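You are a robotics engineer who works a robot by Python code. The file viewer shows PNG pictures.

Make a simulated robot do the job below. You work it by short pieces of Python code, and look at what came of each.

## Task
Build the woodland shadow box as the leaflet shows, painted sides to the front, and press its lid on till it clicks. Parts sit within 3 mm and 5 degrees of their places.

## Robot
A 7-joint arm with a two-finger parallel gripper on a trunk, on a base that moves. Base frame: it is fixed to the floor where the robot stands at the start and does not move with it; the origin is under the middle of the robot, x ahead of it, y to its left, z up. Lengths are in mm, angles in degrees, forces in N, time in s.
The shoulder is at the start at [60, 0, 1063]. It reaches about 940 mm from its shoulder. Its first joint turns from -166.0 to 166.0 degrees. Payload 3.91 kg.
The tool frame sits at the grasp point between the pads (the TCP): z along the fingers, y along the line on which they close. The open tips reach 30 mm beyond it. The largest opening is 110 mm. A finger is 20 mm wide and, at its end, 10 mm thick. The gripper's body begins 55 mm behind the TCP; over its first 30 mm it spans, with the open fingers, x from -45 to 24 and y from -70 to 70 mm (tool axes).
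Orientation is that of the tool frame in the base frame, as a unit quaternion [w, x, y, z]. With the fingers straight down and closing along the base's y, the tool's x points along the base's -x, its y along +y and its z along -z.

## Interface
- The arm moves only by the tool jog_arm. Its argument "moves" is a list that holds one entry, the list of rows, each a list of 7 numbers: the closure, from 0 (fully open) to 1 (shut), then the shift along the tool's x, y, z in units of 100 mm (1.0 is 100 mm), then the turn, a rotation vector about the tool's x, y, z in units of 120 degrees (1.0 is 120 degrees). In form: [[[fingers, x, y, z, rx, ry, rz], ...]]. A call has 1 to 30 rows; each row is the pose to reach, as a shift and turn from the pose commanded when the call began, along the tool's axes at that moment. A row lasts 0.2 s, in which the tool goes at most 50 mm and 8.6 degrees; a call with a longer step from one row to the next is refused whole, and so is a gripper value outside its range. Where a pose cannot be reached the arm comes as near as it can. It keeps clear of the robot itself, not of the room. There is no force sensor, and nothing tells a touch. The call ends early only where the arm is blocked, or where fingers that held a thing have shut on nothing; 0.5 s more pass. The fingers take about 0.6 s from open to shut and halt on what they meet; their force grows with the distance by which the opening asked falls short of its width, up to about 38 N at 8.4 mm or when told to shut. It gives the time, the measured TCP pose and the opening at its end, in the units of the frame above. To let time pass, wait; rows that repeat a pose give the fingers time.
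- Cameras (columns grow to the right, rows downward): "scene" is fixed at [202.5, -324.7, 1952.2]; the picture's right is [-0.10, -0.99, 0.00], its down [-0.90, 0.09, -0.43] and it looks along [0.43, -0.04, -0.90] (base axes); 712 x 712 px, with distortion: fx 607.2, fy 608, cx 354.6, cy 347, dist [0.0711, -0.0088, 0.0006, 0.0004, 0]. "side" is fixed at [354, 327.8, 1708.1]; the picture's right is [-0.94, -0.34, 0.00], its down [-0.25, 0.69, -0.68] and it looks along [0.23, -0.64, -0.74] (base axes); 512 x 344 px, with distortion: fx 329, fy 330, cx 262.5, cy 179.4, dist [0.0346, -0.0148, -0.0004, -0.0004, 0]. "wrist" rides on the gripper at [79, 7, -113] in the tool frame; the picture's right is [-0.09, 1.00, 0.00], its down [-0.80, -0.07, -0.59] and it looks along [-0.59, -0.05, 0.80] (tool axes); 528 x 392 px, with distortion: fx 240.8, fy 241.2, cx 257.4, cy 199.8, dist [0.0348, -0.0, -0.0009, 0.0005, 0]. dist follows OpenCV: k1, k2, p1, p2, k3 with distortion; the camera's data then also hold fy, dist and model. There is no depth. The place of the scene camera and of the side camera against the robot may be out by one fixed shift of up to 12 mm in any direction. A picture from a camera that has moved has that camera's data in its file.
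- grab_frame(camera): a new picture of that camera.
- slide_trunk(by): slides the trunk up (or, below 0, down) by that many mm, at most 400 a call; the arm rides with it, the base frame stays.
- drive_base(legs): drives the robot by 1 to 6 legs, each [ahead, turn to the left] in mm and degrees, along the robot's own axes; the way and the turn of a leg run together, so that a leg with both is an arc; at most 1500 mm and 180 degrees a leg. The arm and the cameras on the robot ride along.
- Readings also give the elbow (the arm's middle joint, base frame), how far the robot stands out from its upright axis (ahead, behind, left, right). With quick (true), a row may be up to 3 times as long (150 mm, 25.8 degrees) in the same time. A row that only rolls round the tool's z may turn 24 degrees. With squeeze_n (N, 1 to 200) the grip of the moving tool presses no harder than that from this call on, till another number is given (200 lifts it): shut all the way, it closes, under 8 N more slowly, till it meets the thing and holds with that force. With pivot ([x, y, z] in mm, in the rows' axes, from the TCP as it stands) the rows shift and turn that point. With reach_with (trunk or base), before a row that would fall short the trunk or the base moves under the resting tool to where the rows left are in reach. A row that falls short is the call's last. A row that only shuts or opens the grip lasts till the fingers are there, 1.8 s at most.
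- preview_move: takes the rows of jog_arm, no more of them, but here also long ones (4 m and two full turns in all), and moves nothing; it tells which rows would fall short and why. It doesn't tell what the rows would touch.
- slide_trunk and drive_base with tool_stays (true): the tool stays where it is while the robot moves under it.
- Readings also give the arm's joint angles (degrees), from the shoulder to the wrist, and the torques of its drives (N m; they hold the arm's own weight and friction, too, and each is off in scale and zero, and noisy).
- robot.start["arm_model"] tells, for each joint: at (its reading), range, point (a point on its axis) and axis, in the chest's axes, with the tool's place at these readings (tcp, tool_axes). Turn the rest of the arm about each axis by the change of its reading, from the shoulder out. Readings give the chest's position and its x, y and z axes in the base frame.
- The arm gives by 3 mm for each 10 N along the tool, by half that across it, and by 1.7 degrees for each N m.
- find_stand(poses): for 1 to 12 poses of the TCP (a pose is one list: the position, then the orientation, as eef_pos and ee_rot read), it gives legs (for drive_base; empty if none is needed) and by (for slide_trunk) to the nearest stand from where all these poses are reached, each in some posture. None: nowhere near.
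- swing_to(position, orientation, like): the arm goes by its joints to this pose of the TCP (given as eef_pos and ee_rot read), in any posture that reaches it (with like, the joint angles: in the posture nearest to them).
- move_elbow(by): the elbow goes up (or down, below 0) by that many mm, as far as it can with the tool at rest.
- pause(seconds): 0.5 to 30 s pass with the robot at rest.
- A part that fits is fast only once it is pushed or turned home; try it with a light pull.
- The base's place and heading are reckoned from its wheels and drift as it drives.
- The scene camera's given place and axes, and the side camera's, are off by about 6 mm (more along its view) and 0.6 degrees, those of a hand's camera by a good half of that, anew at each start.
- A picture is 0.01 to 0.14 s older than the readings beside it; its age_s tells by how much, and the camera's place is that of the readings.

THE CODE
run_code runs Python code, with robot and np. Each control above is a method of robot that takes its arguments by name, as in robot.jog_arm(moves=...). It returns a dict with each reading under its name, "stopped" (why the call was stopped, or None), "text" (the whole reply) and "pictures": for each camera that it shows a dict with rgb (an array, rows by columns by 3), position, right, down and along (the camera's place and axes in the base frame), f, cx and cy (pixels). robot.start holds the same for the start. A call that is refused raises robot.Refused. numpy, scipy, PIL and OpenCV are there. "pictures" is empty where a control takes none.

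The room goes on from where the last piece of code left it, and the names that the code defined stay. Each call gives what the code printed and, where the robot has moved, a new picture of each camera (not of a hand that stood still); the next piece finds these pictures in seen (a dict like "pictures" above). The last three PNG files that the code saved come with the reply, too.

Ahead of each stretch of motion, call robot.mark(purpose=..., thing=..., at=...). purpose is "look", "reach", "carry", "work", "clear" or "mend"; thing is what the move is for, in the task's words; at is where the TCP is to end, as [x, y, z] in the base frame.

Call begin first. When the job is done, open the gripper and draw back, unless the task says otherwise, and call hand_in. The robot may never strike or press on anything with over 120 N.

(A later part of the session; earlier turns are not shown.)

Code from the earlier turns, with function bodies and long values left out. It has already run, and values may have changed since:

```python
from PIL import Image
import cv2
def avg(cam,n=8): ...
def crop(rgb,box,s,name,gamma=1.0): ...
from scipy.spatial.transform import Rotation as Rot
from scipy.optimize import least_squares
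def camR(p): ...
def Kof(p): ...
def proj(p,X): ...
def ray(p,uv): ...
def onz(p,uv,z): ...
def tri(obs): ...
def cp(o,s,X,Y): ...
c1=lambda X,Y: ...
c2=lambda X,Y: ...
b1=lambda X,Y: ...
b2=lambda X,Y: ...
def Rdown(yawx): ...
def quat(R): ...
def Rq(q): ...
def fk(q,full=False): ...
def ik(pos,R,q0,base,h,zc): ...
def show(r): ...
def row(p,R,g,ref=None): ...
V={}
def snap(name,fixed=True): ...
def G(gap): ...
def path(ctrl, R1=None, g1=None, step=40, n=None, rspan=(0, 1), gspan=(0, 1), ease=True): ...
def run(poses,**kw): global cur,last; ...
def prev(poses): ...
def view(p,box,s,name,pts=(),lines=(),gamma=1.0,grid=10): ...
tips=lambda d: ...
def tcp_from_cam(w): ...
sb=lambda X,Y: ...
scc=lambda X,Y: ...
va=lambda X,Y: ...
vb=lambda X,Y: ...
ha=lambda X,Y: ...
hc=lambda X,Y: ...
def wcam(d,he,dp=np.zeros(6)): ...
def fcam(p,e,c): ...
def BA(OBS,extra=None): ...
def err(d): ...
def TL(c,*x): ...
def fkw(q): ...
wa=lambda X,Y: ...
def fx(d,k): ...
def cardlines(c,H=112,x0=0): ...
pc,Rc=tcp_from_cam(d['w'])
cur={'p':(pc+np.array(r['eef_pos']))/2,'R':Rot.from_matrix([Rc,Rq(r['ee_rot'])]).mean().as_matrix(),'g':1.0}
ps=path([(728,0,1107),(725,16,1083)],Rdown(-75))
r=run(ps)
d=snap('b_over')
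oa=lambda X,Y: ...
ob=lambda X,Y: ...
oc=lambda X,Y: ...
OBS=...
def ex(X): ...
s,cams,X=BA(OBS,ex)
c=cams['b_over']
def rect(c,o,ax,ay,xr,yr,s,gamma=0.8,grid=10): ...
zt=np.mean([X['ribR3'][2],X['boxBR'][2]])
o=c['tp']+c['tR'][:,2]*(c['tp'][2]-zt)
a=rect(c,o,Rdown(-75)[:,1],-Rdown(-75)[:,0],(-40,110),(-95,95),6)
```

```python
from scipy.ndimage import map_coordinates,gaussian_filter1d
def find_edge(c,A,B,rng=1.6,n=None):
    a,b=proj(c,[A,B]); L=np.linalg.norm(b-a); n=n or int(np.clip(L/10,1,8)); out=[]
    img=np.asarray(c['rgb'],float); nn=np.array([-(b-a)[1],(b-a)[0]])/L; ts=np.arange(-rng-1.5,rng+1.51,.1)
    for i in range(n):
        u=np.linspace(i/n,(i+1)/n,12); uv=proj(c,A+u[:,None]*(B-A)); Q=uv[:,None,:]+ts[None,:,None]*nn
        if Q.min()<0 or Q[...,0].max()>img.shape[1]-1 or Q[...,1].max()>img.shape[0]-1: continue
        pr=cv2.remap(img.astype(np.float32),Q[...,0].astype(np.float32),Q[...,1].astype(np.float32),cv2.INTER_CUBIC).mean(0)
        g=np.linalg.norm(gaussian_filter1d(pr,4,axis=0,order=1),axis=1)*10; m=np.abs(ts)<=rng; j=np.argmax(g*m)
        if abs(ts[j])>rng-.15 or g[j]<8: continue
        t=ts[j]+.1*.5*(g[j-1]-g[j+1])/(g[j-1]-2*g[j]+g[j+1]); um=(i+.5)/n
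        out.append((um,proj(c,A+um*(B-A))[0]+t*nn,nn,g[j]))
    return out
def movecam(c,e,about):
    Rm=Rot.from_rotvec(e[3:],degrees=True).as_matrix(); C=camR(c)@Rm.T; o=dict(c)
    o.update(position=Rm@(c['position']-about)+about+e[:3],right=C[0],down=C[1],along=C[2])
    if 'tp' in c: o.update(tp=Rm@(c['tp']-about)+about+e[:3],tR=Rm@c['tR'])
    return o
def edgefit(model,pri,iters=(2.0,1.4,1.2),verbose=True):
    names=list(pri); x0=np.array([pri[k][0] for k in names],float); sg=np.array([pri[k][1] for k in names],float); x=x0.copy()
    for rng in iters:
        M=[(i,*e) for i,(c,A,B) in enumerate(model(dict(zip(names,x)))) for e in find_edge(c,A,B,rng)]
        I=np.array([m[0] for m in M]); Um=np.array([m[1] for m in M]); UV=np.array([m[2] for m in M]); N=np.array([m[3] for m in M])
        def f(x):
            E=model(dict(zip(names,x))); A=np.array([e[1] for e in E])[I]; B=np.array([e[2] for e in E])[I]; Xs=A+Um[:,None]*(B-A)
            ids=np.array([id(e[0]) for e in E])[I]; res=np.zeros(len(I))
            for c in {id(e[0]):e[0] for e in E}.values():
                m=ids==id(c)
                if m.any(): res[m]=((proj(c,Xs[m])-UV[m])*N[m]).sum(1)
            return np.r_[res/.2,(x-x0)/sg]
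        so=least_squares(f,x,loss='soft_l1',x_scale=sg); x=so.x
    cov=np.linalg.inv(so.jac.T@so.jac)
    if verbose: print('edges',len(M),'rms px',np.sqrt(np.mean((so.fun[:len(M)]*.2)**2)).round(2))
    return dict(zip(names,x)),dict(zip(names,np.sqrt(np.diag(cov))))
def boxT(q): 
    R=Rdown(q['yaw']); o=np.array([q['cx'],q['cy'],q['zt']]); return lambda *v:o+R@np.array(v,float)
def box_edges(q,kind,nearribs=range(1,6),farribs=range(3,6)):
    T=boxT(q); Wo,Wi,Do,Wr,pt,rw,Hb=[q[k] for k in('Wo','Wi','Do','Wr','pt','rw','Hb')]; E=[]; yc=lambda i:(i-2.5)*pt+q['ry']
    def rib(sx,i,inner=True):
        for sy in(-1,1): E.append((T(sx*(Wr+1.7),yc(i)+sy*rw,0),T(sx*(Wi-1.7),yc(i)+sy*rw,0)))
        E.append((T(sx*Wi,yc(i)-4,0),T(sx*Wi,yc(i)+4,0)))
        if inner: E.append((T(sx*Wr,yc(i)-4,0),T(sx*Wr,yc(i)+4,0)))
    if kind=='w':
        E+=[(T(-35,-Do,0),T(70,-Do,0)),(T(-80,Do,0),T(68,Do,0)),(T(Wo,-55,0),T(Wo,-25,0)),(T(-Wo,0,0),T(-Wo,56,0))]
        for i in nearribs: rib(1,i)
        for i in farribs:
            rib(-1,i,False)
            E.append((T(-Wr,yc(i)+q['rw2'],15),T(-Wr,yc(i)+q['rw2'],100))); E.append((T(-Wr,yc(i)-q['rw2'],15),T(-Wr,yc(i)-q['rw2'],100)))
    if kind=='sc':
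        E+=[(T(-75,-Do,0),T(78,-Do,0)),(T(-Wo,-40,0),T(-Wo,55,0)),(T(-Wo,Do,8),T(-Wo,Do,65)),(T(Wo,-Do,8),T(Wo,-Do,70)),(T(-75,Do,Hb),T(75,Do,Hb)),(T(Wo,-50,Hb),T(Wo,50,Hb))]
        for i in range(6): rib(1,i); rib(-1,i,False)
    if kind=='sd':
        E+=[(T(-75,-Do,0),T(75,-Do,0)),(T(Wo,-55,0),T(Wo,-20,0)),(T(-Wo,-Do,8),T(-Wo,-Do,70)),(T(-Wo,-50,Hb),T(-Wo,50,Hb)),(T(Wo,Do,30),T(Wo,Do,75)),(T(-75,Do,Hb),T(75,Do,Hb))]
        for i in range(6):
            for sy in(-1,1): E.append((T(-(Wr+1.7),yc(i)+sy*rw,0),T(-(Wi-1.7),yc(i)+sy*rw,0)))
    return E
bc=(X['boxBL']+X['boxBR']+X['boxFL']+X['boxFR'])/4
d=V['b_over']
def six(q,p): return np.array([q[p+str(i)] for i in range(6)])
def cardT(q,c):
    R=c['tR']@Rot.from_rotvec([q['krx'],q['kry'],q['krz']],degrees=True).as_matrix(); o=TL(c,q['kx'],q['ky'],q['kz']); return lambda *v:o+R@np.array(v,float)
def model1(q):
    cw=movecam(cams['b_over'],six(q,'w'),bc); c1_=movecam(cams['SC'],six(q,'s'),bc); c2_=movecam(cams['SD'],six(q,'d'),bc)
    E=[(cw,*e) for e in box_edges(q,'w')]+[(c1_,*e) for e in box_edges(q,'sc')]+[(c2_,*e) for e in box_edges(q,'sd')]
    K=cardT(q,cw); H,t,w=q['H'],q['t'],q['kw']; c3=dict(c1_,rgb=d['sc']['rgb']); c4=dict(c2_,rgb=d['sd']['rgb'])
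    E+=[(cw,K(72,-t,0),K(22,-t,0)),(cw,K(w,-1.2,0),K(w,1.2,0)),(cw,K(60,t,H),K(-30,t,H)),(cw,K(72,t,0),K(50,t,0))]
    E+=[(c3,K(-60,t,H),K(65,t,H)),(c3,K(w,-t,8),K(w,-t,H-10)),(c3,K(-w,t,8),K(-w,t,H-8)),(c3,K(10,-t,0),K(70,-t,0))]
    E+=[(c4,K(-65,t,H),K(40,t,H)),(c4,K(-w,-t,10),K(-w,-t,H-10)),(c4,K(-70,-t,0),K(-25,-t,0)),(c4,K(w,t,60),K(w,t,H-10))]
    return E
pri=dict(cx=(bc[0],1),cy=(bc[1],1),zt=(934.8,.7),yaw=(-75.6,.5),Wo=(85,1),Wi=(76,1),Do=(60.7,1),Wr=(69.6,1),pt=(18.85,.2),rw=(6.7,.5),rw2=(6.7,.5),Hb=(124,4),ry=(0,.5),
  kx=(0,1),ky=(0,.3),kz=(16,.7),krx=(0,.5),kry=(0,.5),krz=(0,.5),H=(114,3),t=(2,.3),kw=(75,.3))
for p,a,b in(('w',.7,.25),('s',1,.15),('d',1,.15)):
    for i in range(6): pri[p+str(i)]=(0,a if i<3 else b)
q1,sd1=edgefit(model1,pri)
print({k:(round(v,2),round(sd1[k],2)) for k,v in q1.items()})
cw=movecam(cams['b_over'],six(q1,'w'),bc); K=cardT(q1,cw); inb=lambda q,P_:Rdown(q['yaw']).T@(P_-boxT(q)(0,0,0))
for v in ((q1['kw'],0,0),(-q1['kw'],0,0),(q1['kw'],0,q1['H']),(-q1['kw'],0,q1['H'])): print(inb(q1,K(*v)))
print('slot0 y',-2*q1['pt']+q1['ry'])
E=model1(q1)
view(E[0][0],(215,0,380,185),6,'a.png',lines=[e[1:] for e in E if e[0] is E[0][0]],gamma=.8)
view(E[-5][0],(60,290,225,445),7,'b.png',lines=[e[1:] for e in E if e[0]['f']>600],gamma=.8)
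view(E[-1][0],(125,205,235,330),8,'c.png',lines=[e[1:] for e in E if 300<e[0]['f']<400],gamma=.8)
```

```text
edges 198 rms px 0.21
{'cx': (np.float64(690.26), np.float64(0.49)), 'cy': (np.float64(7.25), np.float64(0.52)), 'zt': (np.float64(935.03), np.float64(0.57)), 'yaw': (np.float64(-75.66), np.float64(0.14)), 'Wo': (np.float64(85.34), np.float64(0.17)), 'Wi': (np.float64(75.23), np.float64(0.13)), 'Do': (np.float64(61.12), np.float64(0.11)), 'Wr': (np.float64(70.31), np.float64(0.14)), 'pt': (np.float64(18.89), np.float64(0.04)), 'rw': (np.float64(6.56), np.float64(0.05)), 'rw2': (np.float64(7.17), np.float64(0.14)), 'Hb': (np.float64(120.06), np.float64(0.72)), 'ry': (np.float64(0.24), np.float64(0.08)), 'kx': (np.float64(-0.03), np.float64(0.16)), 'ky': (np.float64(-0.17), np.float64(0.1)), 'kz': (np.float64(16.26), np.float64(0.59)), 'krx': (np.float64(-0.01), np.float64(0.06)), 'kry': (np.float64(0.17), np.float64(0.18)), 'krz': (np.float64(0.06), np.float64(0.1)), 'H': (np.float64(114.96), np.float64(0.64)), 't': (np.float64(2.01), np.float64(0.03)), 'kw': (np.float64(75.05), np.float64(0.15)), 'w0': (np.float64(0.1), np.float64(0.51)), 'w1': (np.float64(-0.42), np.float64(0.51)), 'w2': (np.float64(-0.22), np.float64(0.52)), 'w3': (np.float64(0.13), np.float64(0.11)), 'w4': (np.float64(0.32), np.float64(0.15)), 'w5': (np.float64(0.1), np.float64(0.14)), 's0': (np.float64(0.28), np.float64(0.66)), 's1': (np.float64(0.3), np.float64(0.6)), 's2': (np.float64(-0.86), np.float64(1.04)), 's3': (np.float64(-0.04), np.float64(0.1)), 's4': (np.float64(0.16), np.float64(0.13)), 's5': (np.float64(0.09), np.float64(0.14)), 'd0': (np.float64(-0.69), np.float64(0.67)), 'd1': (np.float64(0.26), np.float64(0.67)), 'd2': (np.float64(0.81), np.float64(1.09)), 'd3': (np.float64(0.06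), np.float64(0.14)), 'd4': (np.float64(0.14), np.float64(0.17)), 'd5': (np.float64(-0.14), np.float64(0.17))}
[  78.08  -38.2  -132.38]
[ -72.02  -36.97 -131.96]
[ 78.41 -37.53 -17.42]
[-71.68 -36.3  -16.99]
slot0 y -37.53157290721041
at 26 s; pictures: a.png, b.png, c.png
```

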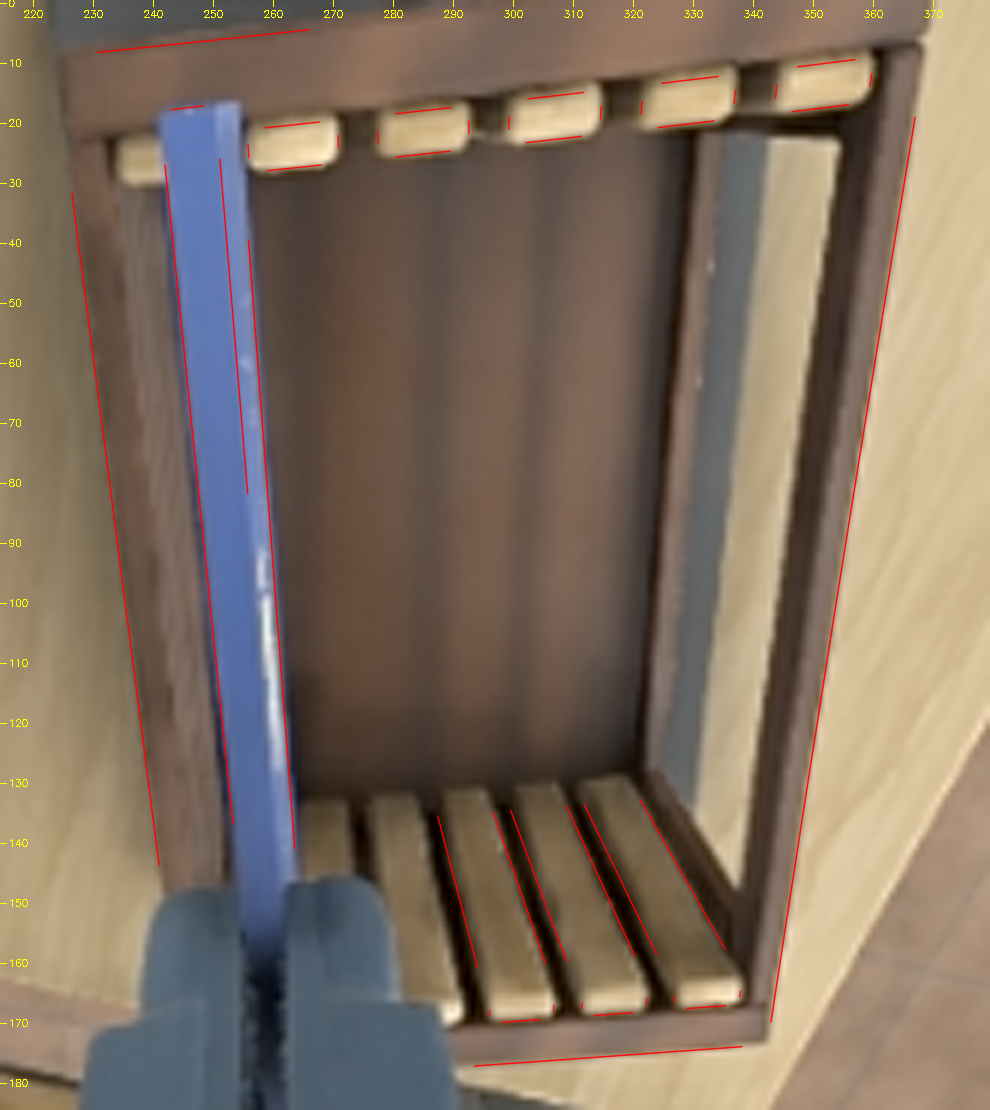

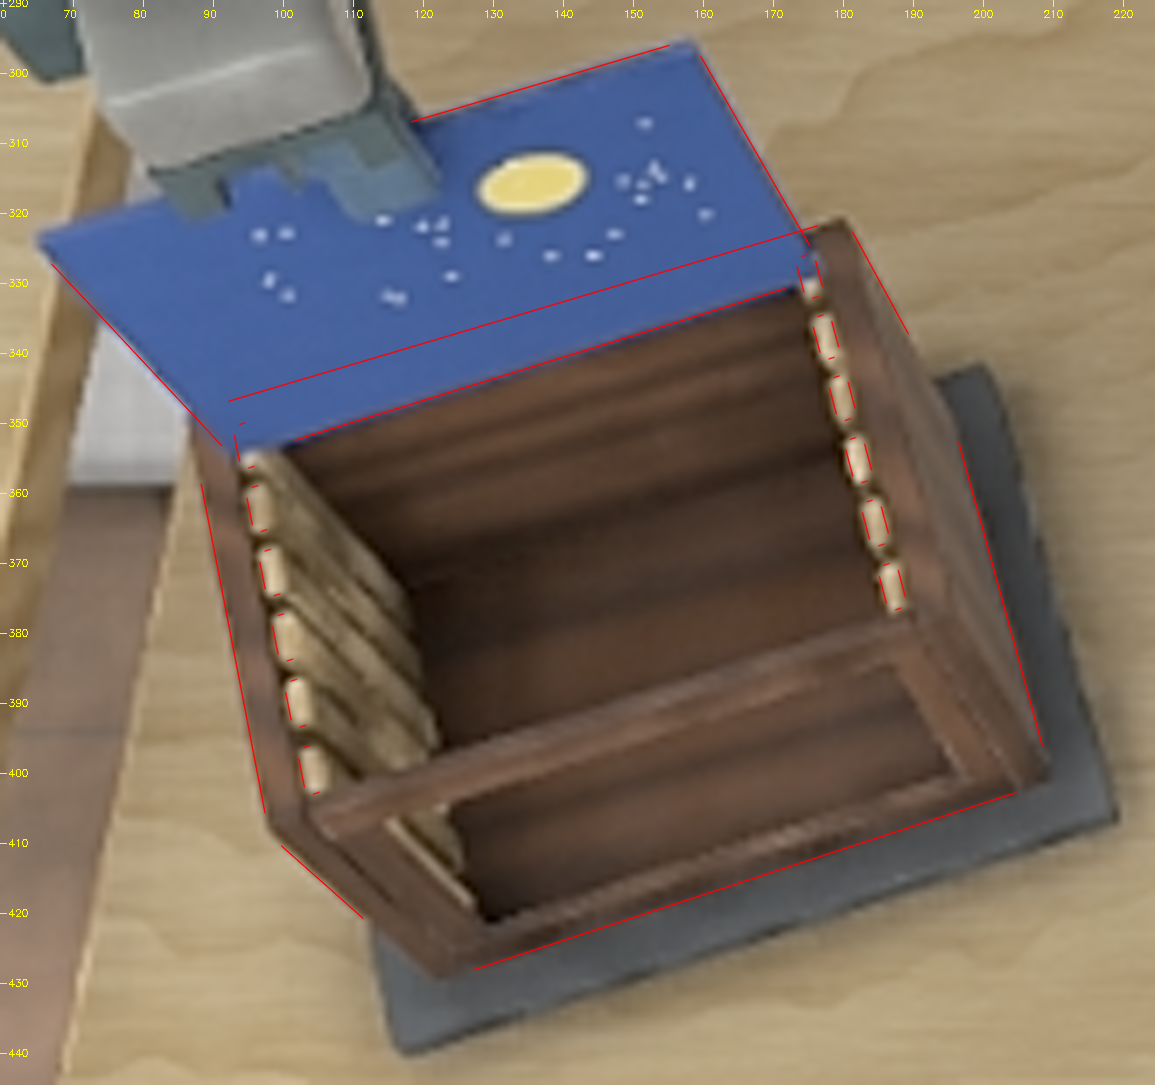

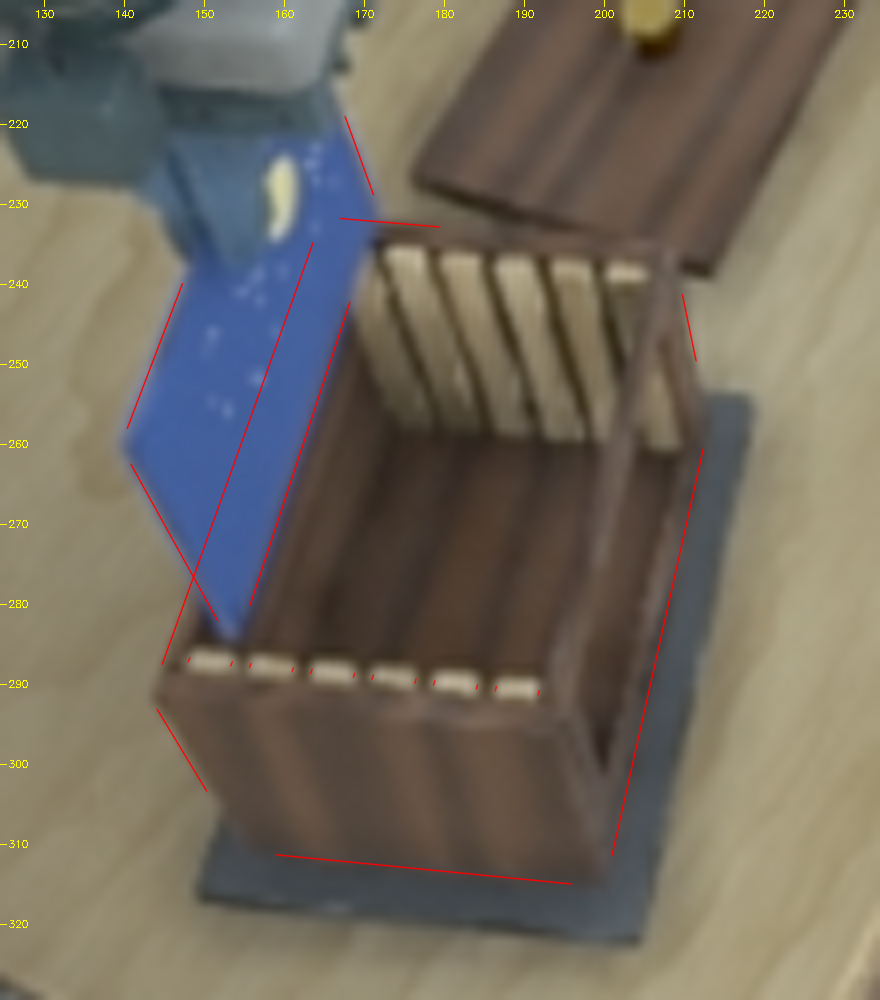

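```python
BX=dict(q1); BX['ry']=0.15
def card_goal(q,cw,slot,zbot,cmd):
    # commanded TCP pose that puts the card in the slot's plane with its bottom at depth zbot below the rim
    K=cardT(q,cw); o=K(0,0,0); Rk=np.c_[K(1,0,0)-o,K(0,1,0)-o,K(0,0,1)-o]
    og=boxT(q)(0,(slot-2)*q['pt']+BX['ry'],zbot-q['H']); dR=Rdown(q['yaw'])@Rk.T
    tp=og+dR@(cw['tp']-o)
    return cmd['p']+cmd['R']@cw['tR'].T@(tp-cw['tp']), cmd['R']@cw['tR'].T@dR@cw['tR']
pg,Rg=card_goal(q1,cw,0,-4,cur); print(pg,Rot.from_matrix(Rg@cur['R'].T).as_rotvec(degrees=True))
robot.mark(purpose='carry',thing='blue night-sky card',at=[725,18,951])
r=run(path([pg],Rg,n=2)); d=snap('b_mouth'); err(d)
CS,CD=movecam(cams['SC'],six(q1,'s'),bc),movecam(cams['SD'],six(q1,'d'),bc)
REF={'cw':cw,'cmd':V['b_over']['cmd']}
def predcam(d,ref=None):
    ref=ref or REF; c=ref['cw']; a=ref['cmd']; b=d['cmd']; M=c['tR']@a['R'].T
    tp=c['tp']+M@(b['p']-a['p']); tR=M@b['R']; Rm=tR@c['tR'].T; C=camR(c)@Rm.T
    return dict(c,rgb=d['w']['rgb'],tp=tp,tR=tR,position=tp+Rm@(c['position']-c['tp']),right=C[0],down=C[1],along=C[2])
def fit_card(d,slot,kp,ws=(.7,.15),name='a.png',solid=False):
    c0=predcam(d); c3=dict(CS,rgb=d['sc']['rgb']); c4=dict(CD,rgb=d['sd']['rgb'])
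    def model(q_):
        q={**BX,**q_}; cw=movecam(c0,six(q,'w'),c0['tp']); T=boxT(q); K=cardT(q,cw); H,t,w=q['H'],q['t'],q['kw']; E=[]
        for A,B in box_edges(dict(q,ry=q1['ry']),'w',range(6),range(6))+[(T(q['Wo'],-25,0),T(q['Wo'],55,0)),(T(-q['Wo'],-56,0),T(-q['Wo'],0,0))]:
            # keep the parts that card and fingers do not hide
            u=np.linspace(0,1,21); uv=proj(c0,A+u[:,None]*(B-A)); uu,vv=uv.T
            hid=((uu>238.5+(vv-17)*.1)&(uu<257+(vv-17)*.075)&(vv>14))|((vv>142)&(uu>234-(vv-142)*.25)&(uu<284+(vv-142)*.25))|(vv<4)|(vv>208)
            runs=[g for g in np.split(np.where(~hid)[0],np.where(np.diff(np.where(~hid)[0])>1)[0]+1) if len(g)>4]
            for g in runs: E.append((cw,A+u[g[0]]*(B-A),A+u[g[-1]]*(B-A)))
        E+=[(cw,K(72,-t,0),K(22,-t,0)),(cw,K(w,-1.2,0),K(w,1.2,0))]
        if solid: E+=[(cw,K(60,t,H),K(-30,t,H))]
        E+=[(c3,K(-60,t,H),K(65,t,H)),(c3,K(w,-t,8),K(w,-t,H-10)),(c3,K(-w,t,8),K(-w,t,H-8)),(c3,K(10,-t,0),K(70,-t,0))]
        E+=[(c4,K(-65,t,H),K(40,t,H)),(c4,K(-w,-t,10),K(-w,-t,H-10)),(c4,K(-70,-t,0),K(-25,-t,0))]
        return E
    pri=dict(kp)
    for i in range(6): pri['w'+str(i)]=(0,ws[0] if i<3 else ws[1])
    q_,sd=edgefit(model,pri,iters=(2.5,1.6,1.2)); q={**BX,**q_}; cw=movecam(c0,six(q,'w'),c0['tp']); K=cardT(q,cw)
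    print({k:round(float(v),2) for k,v in q_.items()})
    for v in ((q['kw'],0,0),(-q['kw'],0,0),(q['kw'],0,q['H']),(-q['kw'],0,q['H'])): print(inb(q,K(*v))-[v[0],(slot-2)*q['pt']+BX['ry'],0])
    E=model(q_); uc=int(proj(cw,boxT(q)(0,0,0))[0,0])
    view(cw,(uc-85,0,uc+85,195),5,name,lines=[e[1:] for e in E if e[0]['f']<300],gamma=.8)
    a=view(c3,(60,290,225,445),5,None,lines=[e[1:] for e in E if e[0]['f']>600],gamma=.8); b=view(c4,(125,175,235,330),5,None,lines=[e[1:] for e in E if 300<e[0]['f']<400],gamma=.8)
    Image.fromarray(np.hstack([a,b])).save('b.png')
    return q,cw
KP={k:(q1[k],.05) for k in('kx','ky','kz','krx','kry','krz')}
q2,cw2=fit_card(d,0,KP,solid=True)
```

```text
[ 724.27   18.9  1069.79] [ 0.25 -0.28 -0.47]
t 26.5 stopped None pos [724.3, 19.9, 1070.0] meas-cmd [0.03 1.   0.21] [ 0.08  0.33 -0.15] gap 2.9 
  q [-150.3, -57.3, -99.6, 78.1, -56.0, 88.2, -29.3] tq [-0.23, 17.99, 5.63, -5.0, 0.1, 0.04, -0.01] chest [228.7, -381.3, 1062.8]
cam-tcp [ 724.49   19.45 1072.  ] -cmd [0.22 0.56 2.21] [ 0.14  0.23 -0.25]
edges 104 rms px 0.29
{'kx': -0.02, 'ky': -0.19, 'kz': 16.29, 'krx': -0.06, 'kry': 0.17, 'krz': 0.03, 'w0': -1.2, 'w1': 1.04, 'w2': -0.18, 'w3': 0.18, 'w4': 0.14, 'w5': 0.06}
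[  -1.35    0.79 -118.48]
[  -1.35    1.01 -119.04]
[-1.78  1.07 -3.52]
[-1.78  1.29 -4.08]
at 27 s; pictures: scene, wrist, side, a.png, b.png
```

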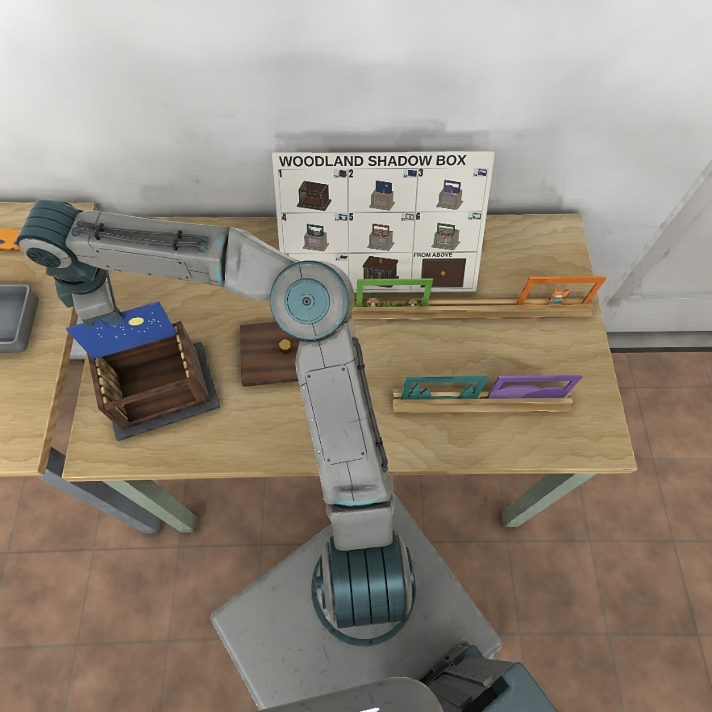

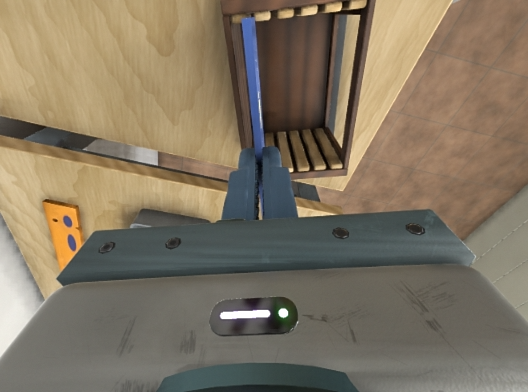

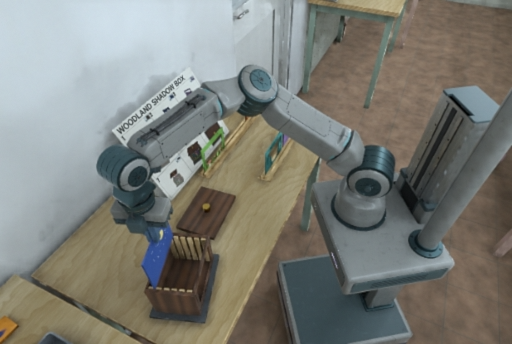

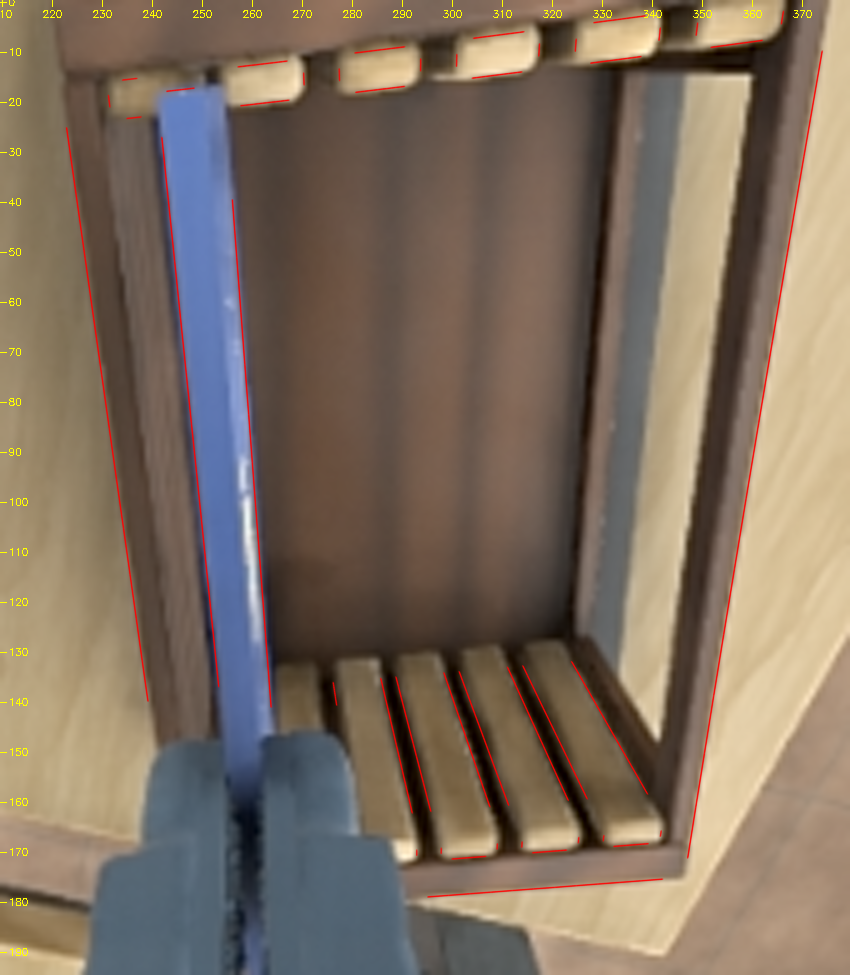

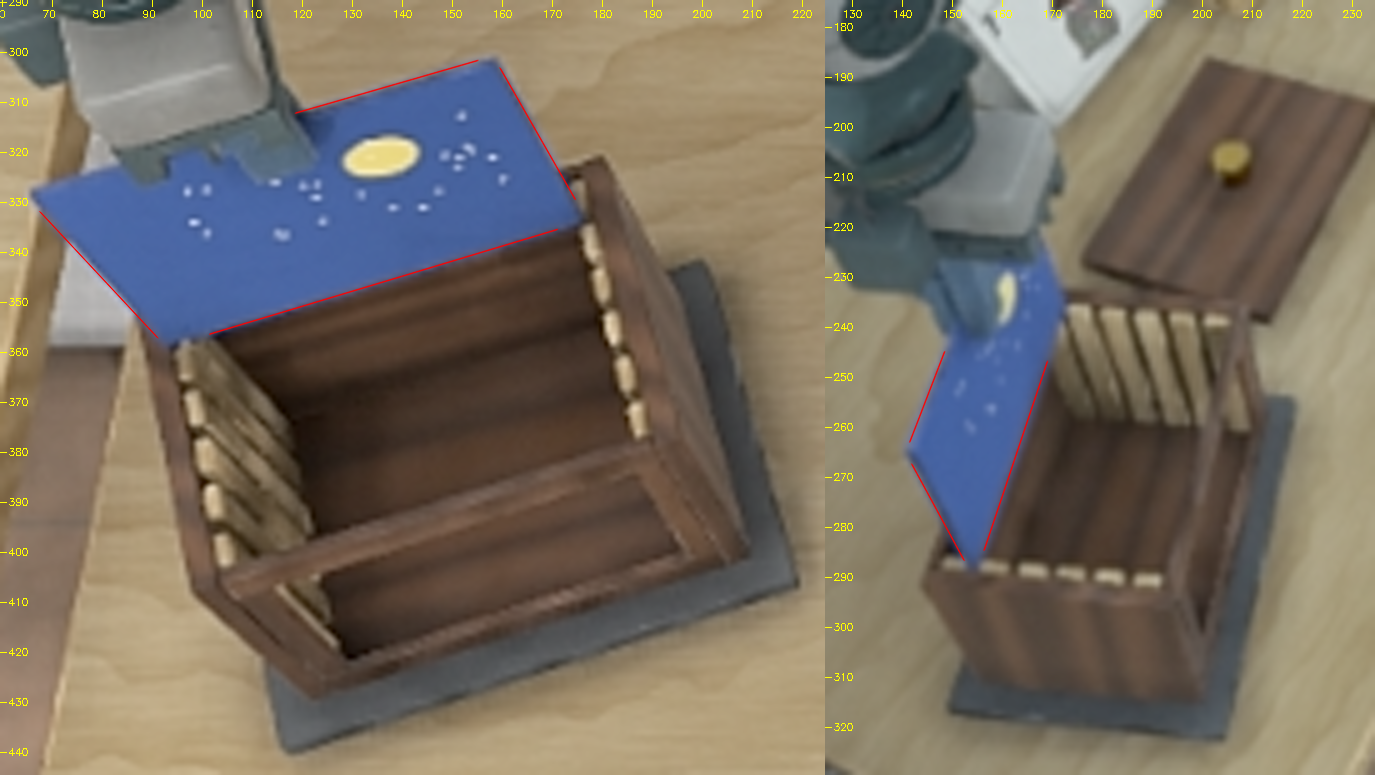

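```python
REF={'cw':cw2,'cmd':d['cmd']}
pg,Rg=card_goal(q2,cw2,0,-1.5,cur); print(pg,Rot.from_matrix(Rg@cur['R'].T).as_rotvec(degrees=True))
r=run(path([pg],Rg,n=1)); d=snap('b_mouth2'); err(d)
q2,cw2=fit_card(d,0,KP,solid=True)
```

```text
[ 725.45   17.86 1067.51] [-0.17 -0.19 -0.09]
t 27.1 stopped None pos [726.7, 15.9, 1067.2] meas-cmd [ 1.25 -1.96 -0.31] [ 0.31  0.03 -0.06] gap 2.9 
  q [-149.9, -57.3, -99.7, 78.7, -56.5, 87.7, -29.2] tq [-0.68, 17.92, 5.6, -5.11, 0.06, 0.03, -0.01] chest [228.9, -381.5, 1062.8]
cam-tcp [ 726.03   16.62 1067.72] -cmd [ 0.58 -1.23  0.21] [ 0.25 -0.01 -0.16]
edges 104 rms px 0.27
{'kx': -0.03, 'ky': -0.17, 'kz': 16.29, 'krx': -0.06, 'kry': 0.17, 'krz': 0.03, 'w0': 0.79, 'w1': -1.64, 'w2': -0.62, 'w3': 0.12, 'w4': -0.3, 'w5': 0.04}
[   1.75   -0.48 -115.78]
[   1.75   -0.37 -115.91]
[ 1.66 -1.13 -0.82]
[ 1.66 -1.02 -0.94]
at 27 s; pictures: scene, wrist, side, a.png, b.png
```

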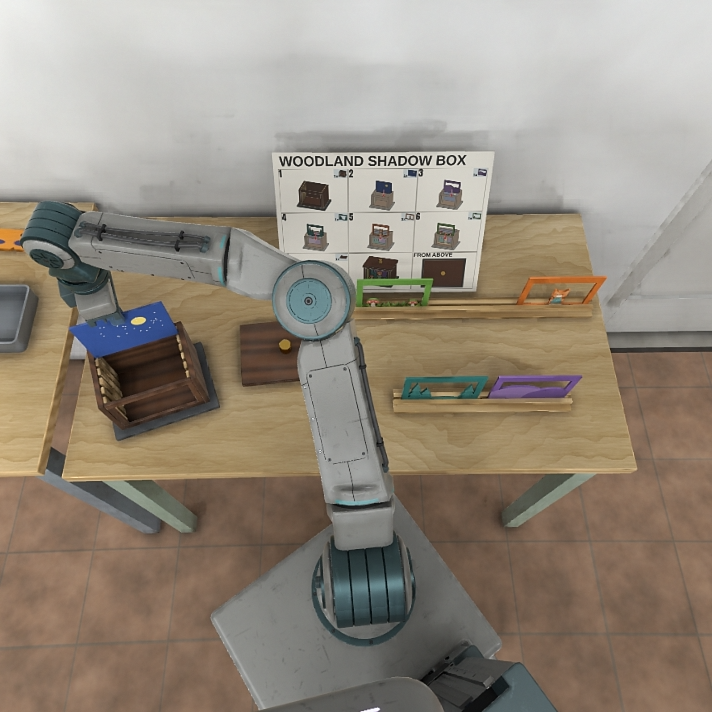

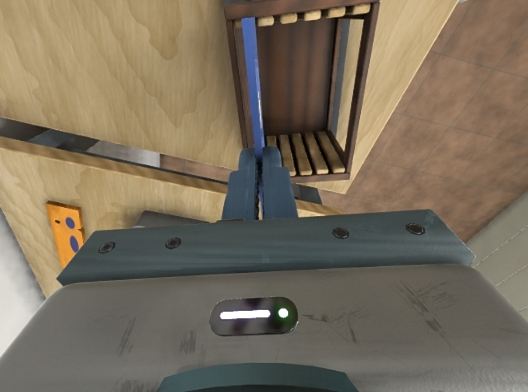

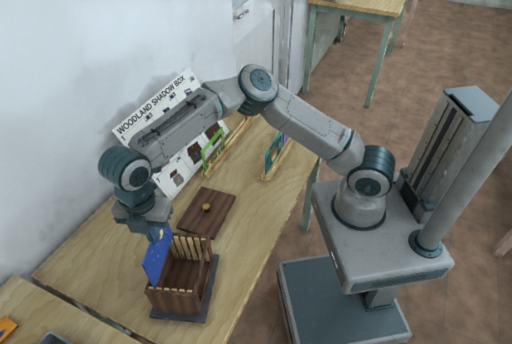

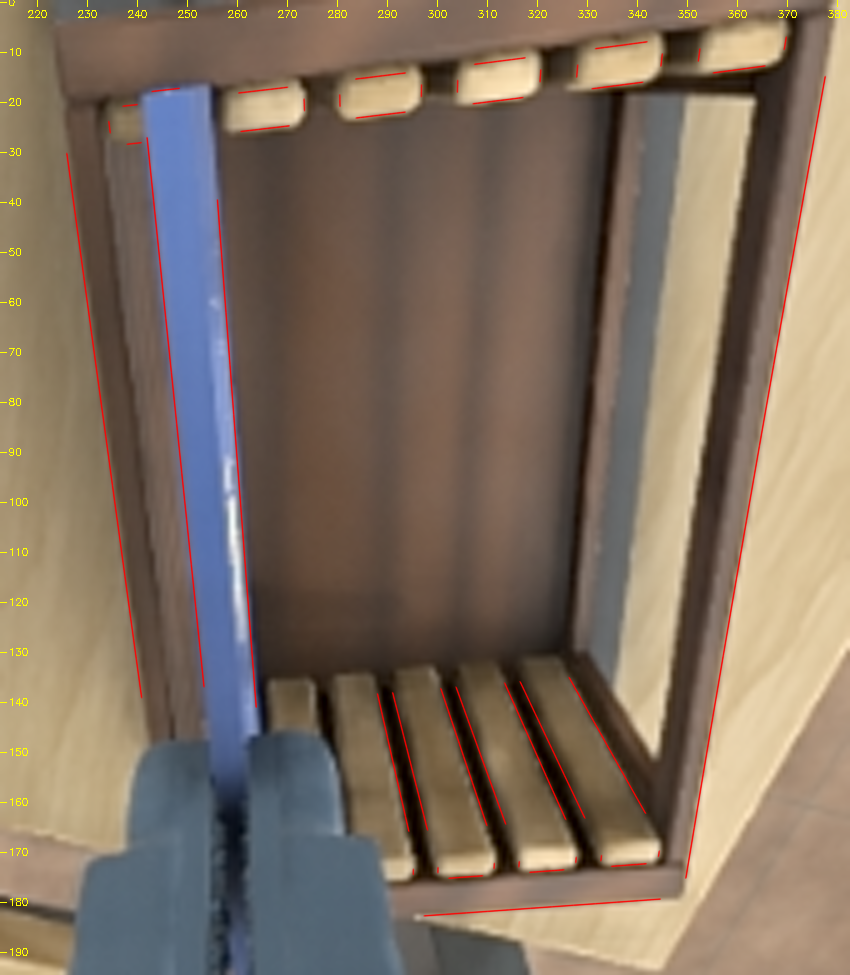

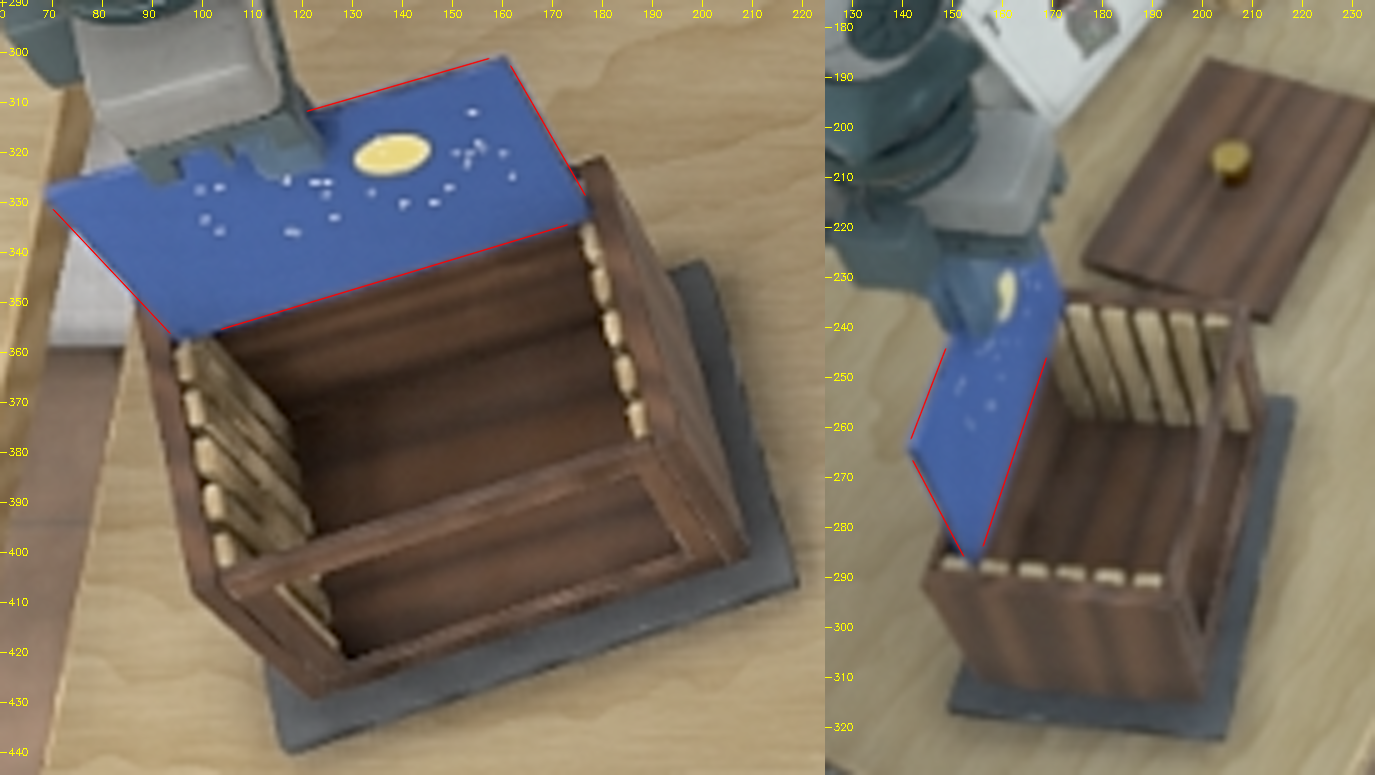

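```python
r=robot.pause(seconds=1.0); last=r; print(r['text']); d=snap('b_mouth3'); err(d)
q3,cw3=fit_card(d,0,KP,solid=True)
import os
for f_ in('a.png','b.png'): os.remove(f_)
```

```text
t: 28.1
eef_pos: [726.6, 16.0, 1067.4]
ee_rot: [-0.005, 0.79, -0.613, 0.001]
finger_gap: 2.9
joint angles: [-149.9, -57.3, -99.7, 78.7, -56.5, 87.7, -29.2]
joint torques: [-0.79, 18.17, 5.97, -5.28, 0.12, 0.05, 0.0]
elbow: [604.3, -314.2, 1264.2]
trunk travel left (down, up): [-508.0, 102.0]
robot x, y, heading: [229.0, -381.8, 29.8]
stands out: [690.0, 250.0, 258.0, 258.0]
chest position: [228.8, -381.4, 1062.8]
chest axes: [[0.8666, 0.499, -0.0001], [-0.499, 0.8666, -0.0001], [0.0001, 0.0001, 1.0]]
cam-tcp [ 725.88   16.8  1067.9 ] -cmd [ 0.43 -1.05  0.39] [ 0.24 -0.03 -0.16]
edges 104 rms px 0.27
{'kx': -0.03, 'ky': -0.17, 'kz': 16.29, 'krx': -0.06, 'kry': 0.17, 'krz': 0.03, 'w0': 0.72, 'w1': -1.44, 'w2': -0.6, 'w3': 0.11, 'w4': -0.32, 'w5': 0.03}
[   1.55   -0.46 -115.82]
[   1.55   -0.38 -115.91]
[ 1.48 -1.15 -0.86]
[ 1.48 -1.07 -0.95]
at 28 s; pictures: scene, wrist, side
```

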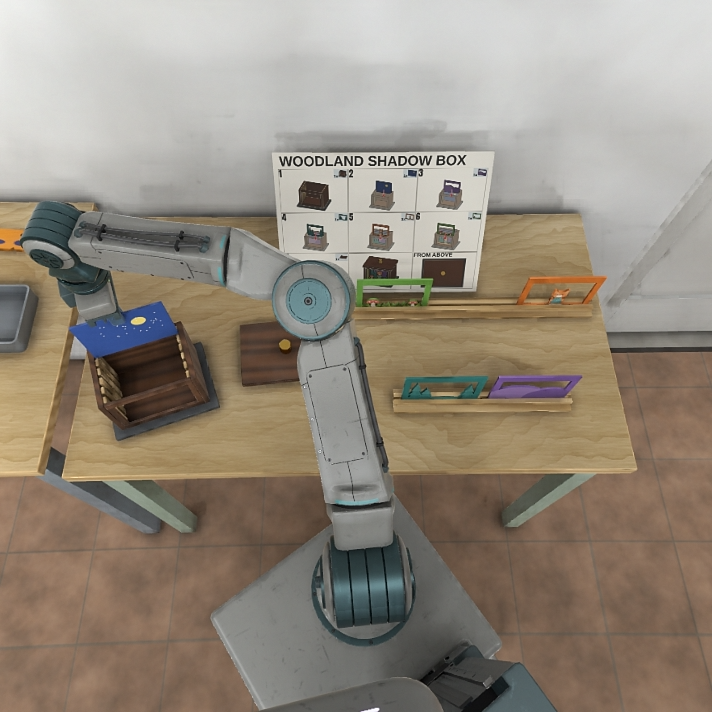

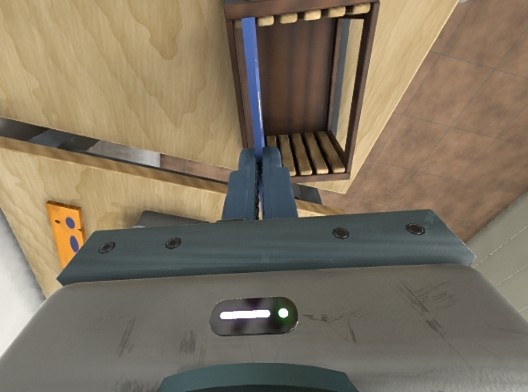

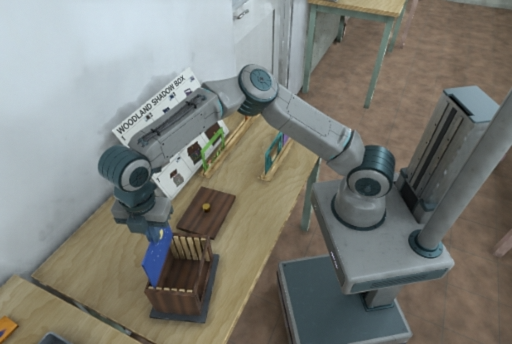

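```python
goals=[card_goal(q1,cw,0,0,V['b_over']['cmd']),card_goal(q3,REF['cw'],0,0,V['b_mouth']['cmd']),card_goal(q3,cw3,0,0,V['b_mouth3']['cmd'])]
for g_ in goals: print(g_[0],Rot.from_matrix(g_[1]@Rdown(-75).T).as_rotvec(degrees=True))
wts=[.25,.2,.55]; pg=np.average([g_[0] for g_ in goals],0,wts); Rg=Rot.from_matrix([g_[1] for g_ in goals]).mean(wts).as_matrix()
REF={'cw':cw3,'cmd':V['b_mouth3']['cmd']}
dz=Rg[:,2]
r=run([(pg+dz*h,Rg,1.0) for h in(-1.3,-0.5,1.2,3.0)]); d=snap('b_in1'); err(d)
KP2=dict(KP,kx=(0,.3),kz=(16.3,.3),kry=(.17,1),krx=(0,.3))
q4,cw4=fit_card(d,0,KP2,ws=(1,.2),solid=True)
```

```text
[ 724.3    18.9  1065.79] [ 0.25 -0.28 -0.47]
[ 725.48   17.84 1066.01] [ 0.07 -0.47 -0.56]
[ 724.75   19.28 1066.6 ] [-0.05 -0.15 -0.59]
t 29.1 stopped None pos [726.4, 19.2, 1063.3] meas-cmd [1.6  0.3  0.02] [ 0.26 -0.29 -0.07] gap 2.9 
  q [-150.1, -57.5, -100.0, 78.9, -56.7, 87.3, -28.9] tq [-0.12, 18.25, 5.91, -5.2, 0.04, -0.03, 0.0] chest [228.8, -381.4, 1062.8]
cam-tcp [ 726.35   17.59 1063.87] -cmd [ 1.56 -1.32  0.59] [ 0.25 -0.3  -0.23]
edges 103 rms px 0.28
{'kx': -0.01, 'ky': -0.19, 'kz': 16.86, 'krx': -0.06, 'kry': 0.12, 'krz': 0.04, 'w0': -0.17, 'w1': 0.57, 'w2': 0.25, 'w3': 0.04, 'w4': -0.14, 'w5': 0.0}
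[  -0.24   -0.06 -111.16]
[  -0.24    0.   -111.48]
[-0.48 -0.59  3.8 ]
[-0.48 -0.53  3.48]
at 29 s; pictures: scene, wrist, side, a.png, b.png
```

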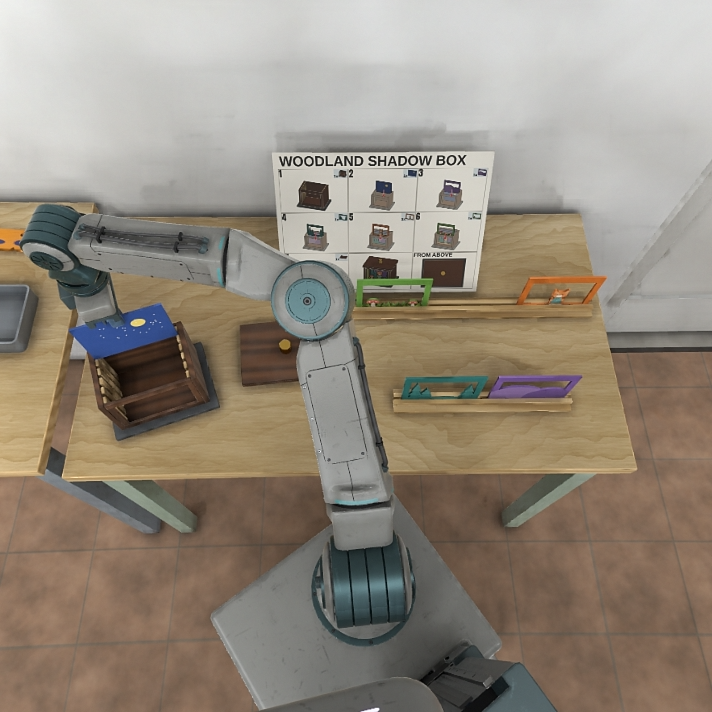

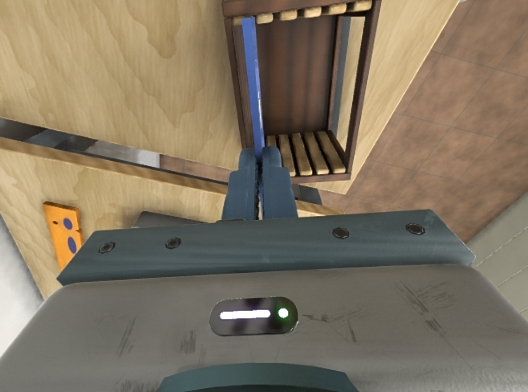

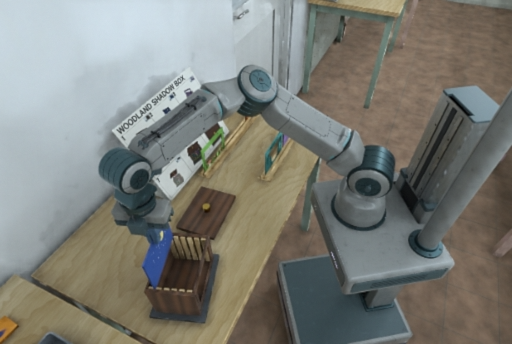

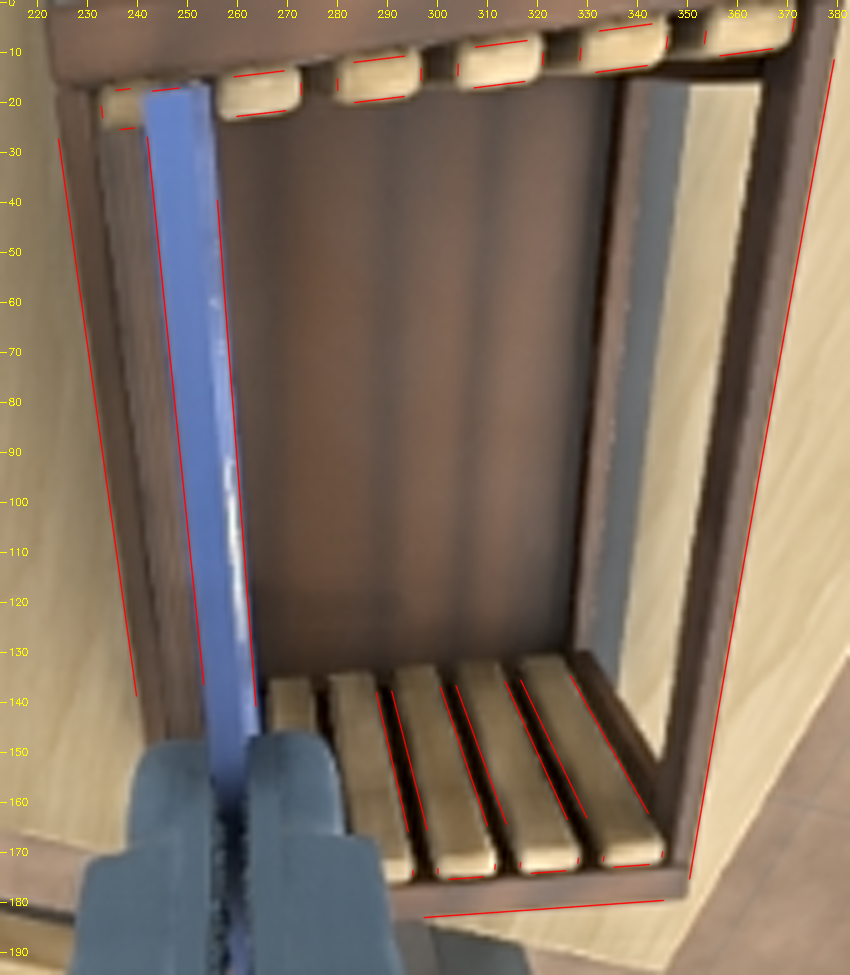

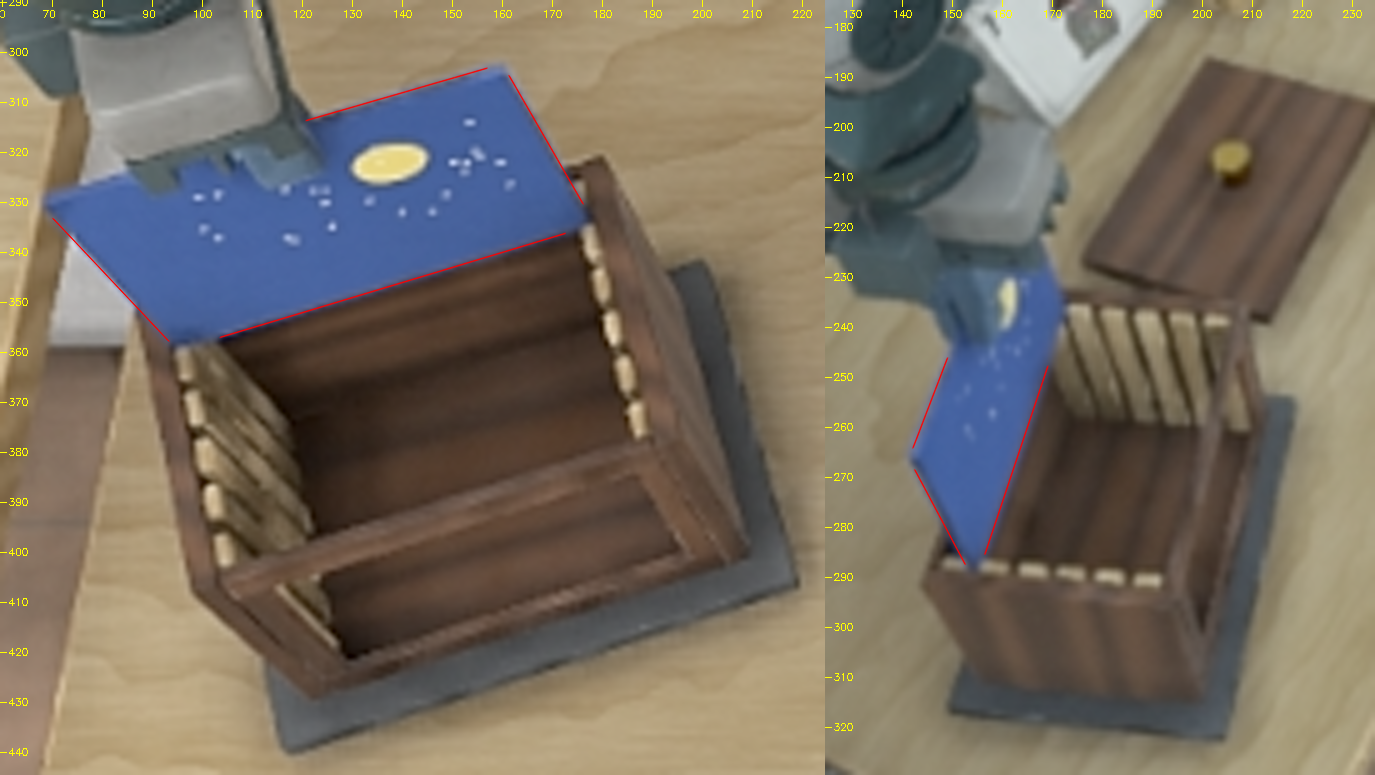

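```python
dz=(Rg[:,2]+np.array([0,0,-1.]))/2; print(dz*100)
def jac(q):
    p0_=fk(q)[0]; return np.array([(fk(np.array(q)+np.eye(7)[i]*.01)[0]-p0_)/np.radians(.01)/1000 for i in range(7)]).T
print('torque per N up',jac(r['joint angles'])[2])
tq0=np.array(r['joint torques'])
r=run([(pg+dz*h,Rg,1.0) for h in(6,10,14)])
if abs(r['joint torques'][1]-tq0[1])<2.5 and r['eef_pos'][2]-cur['p'][2]<2.5:
    r=run([(pg+dz*h,Rg,1.0) for h in(20,30,42,54,66,78,90,100,108,112,114)])
d=snap('b_in2'); err(d)
view(d['w'],(170,0,480,215),4,'a.png',gamma=.8)
a=view(dict(CS,rgb=d['sc']['rgb']),(60,290,225,445),5,None,gamma=.8); b=view(dict(CD,rgb=d['sd']['rgb']),(125,175,235,330),5,None,gamma=.8); Image.fromarray(np.hstack([a,b])).save('b.png')
```

```text
[   0.21    0.04 -100.  ]
torque per N up [ 0.    0.45  0.31 -0.2  -0.   -0.   -0.  ]
t 30.5 stopped None pos [728.1, 19.4, 1053.6] meas-cmd [3.29 0.49 1.32] [-0.03  0.08 -0.16] gap 2.9 
  q [-150.4, -58.2, -100.5, 79.2, -57.0, 86.9, -28.7] tq [-2.15, 18.0, 5.94, -4.98, 0.44, -0.24, -0.06] chest [228.9, -381.4, 1062.8]
t 33.1 stopped None pos [725.0, 18.2, 951.7] meas-cmd [-0.03 -0.75 -0.58] [ 0.06  0.01 -0.07] gap 2.9 
  q [-150.2, -64.5, -106.0, 86.0, -63.0, 77.3, -24.8] tq [-4.53, 18.47, 6.68, -3.45, 0.59, -0.43, 0.01] chest [228.9, -381.8, 1062.8]
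cam-tcp [724.15  17.6  952.14] -cmd [-0.88 -1.35 -0.13] [ 0.1   0.03 -0.19]
at 33 s; pictures: scene, wrist, side, a.png, b.png
```

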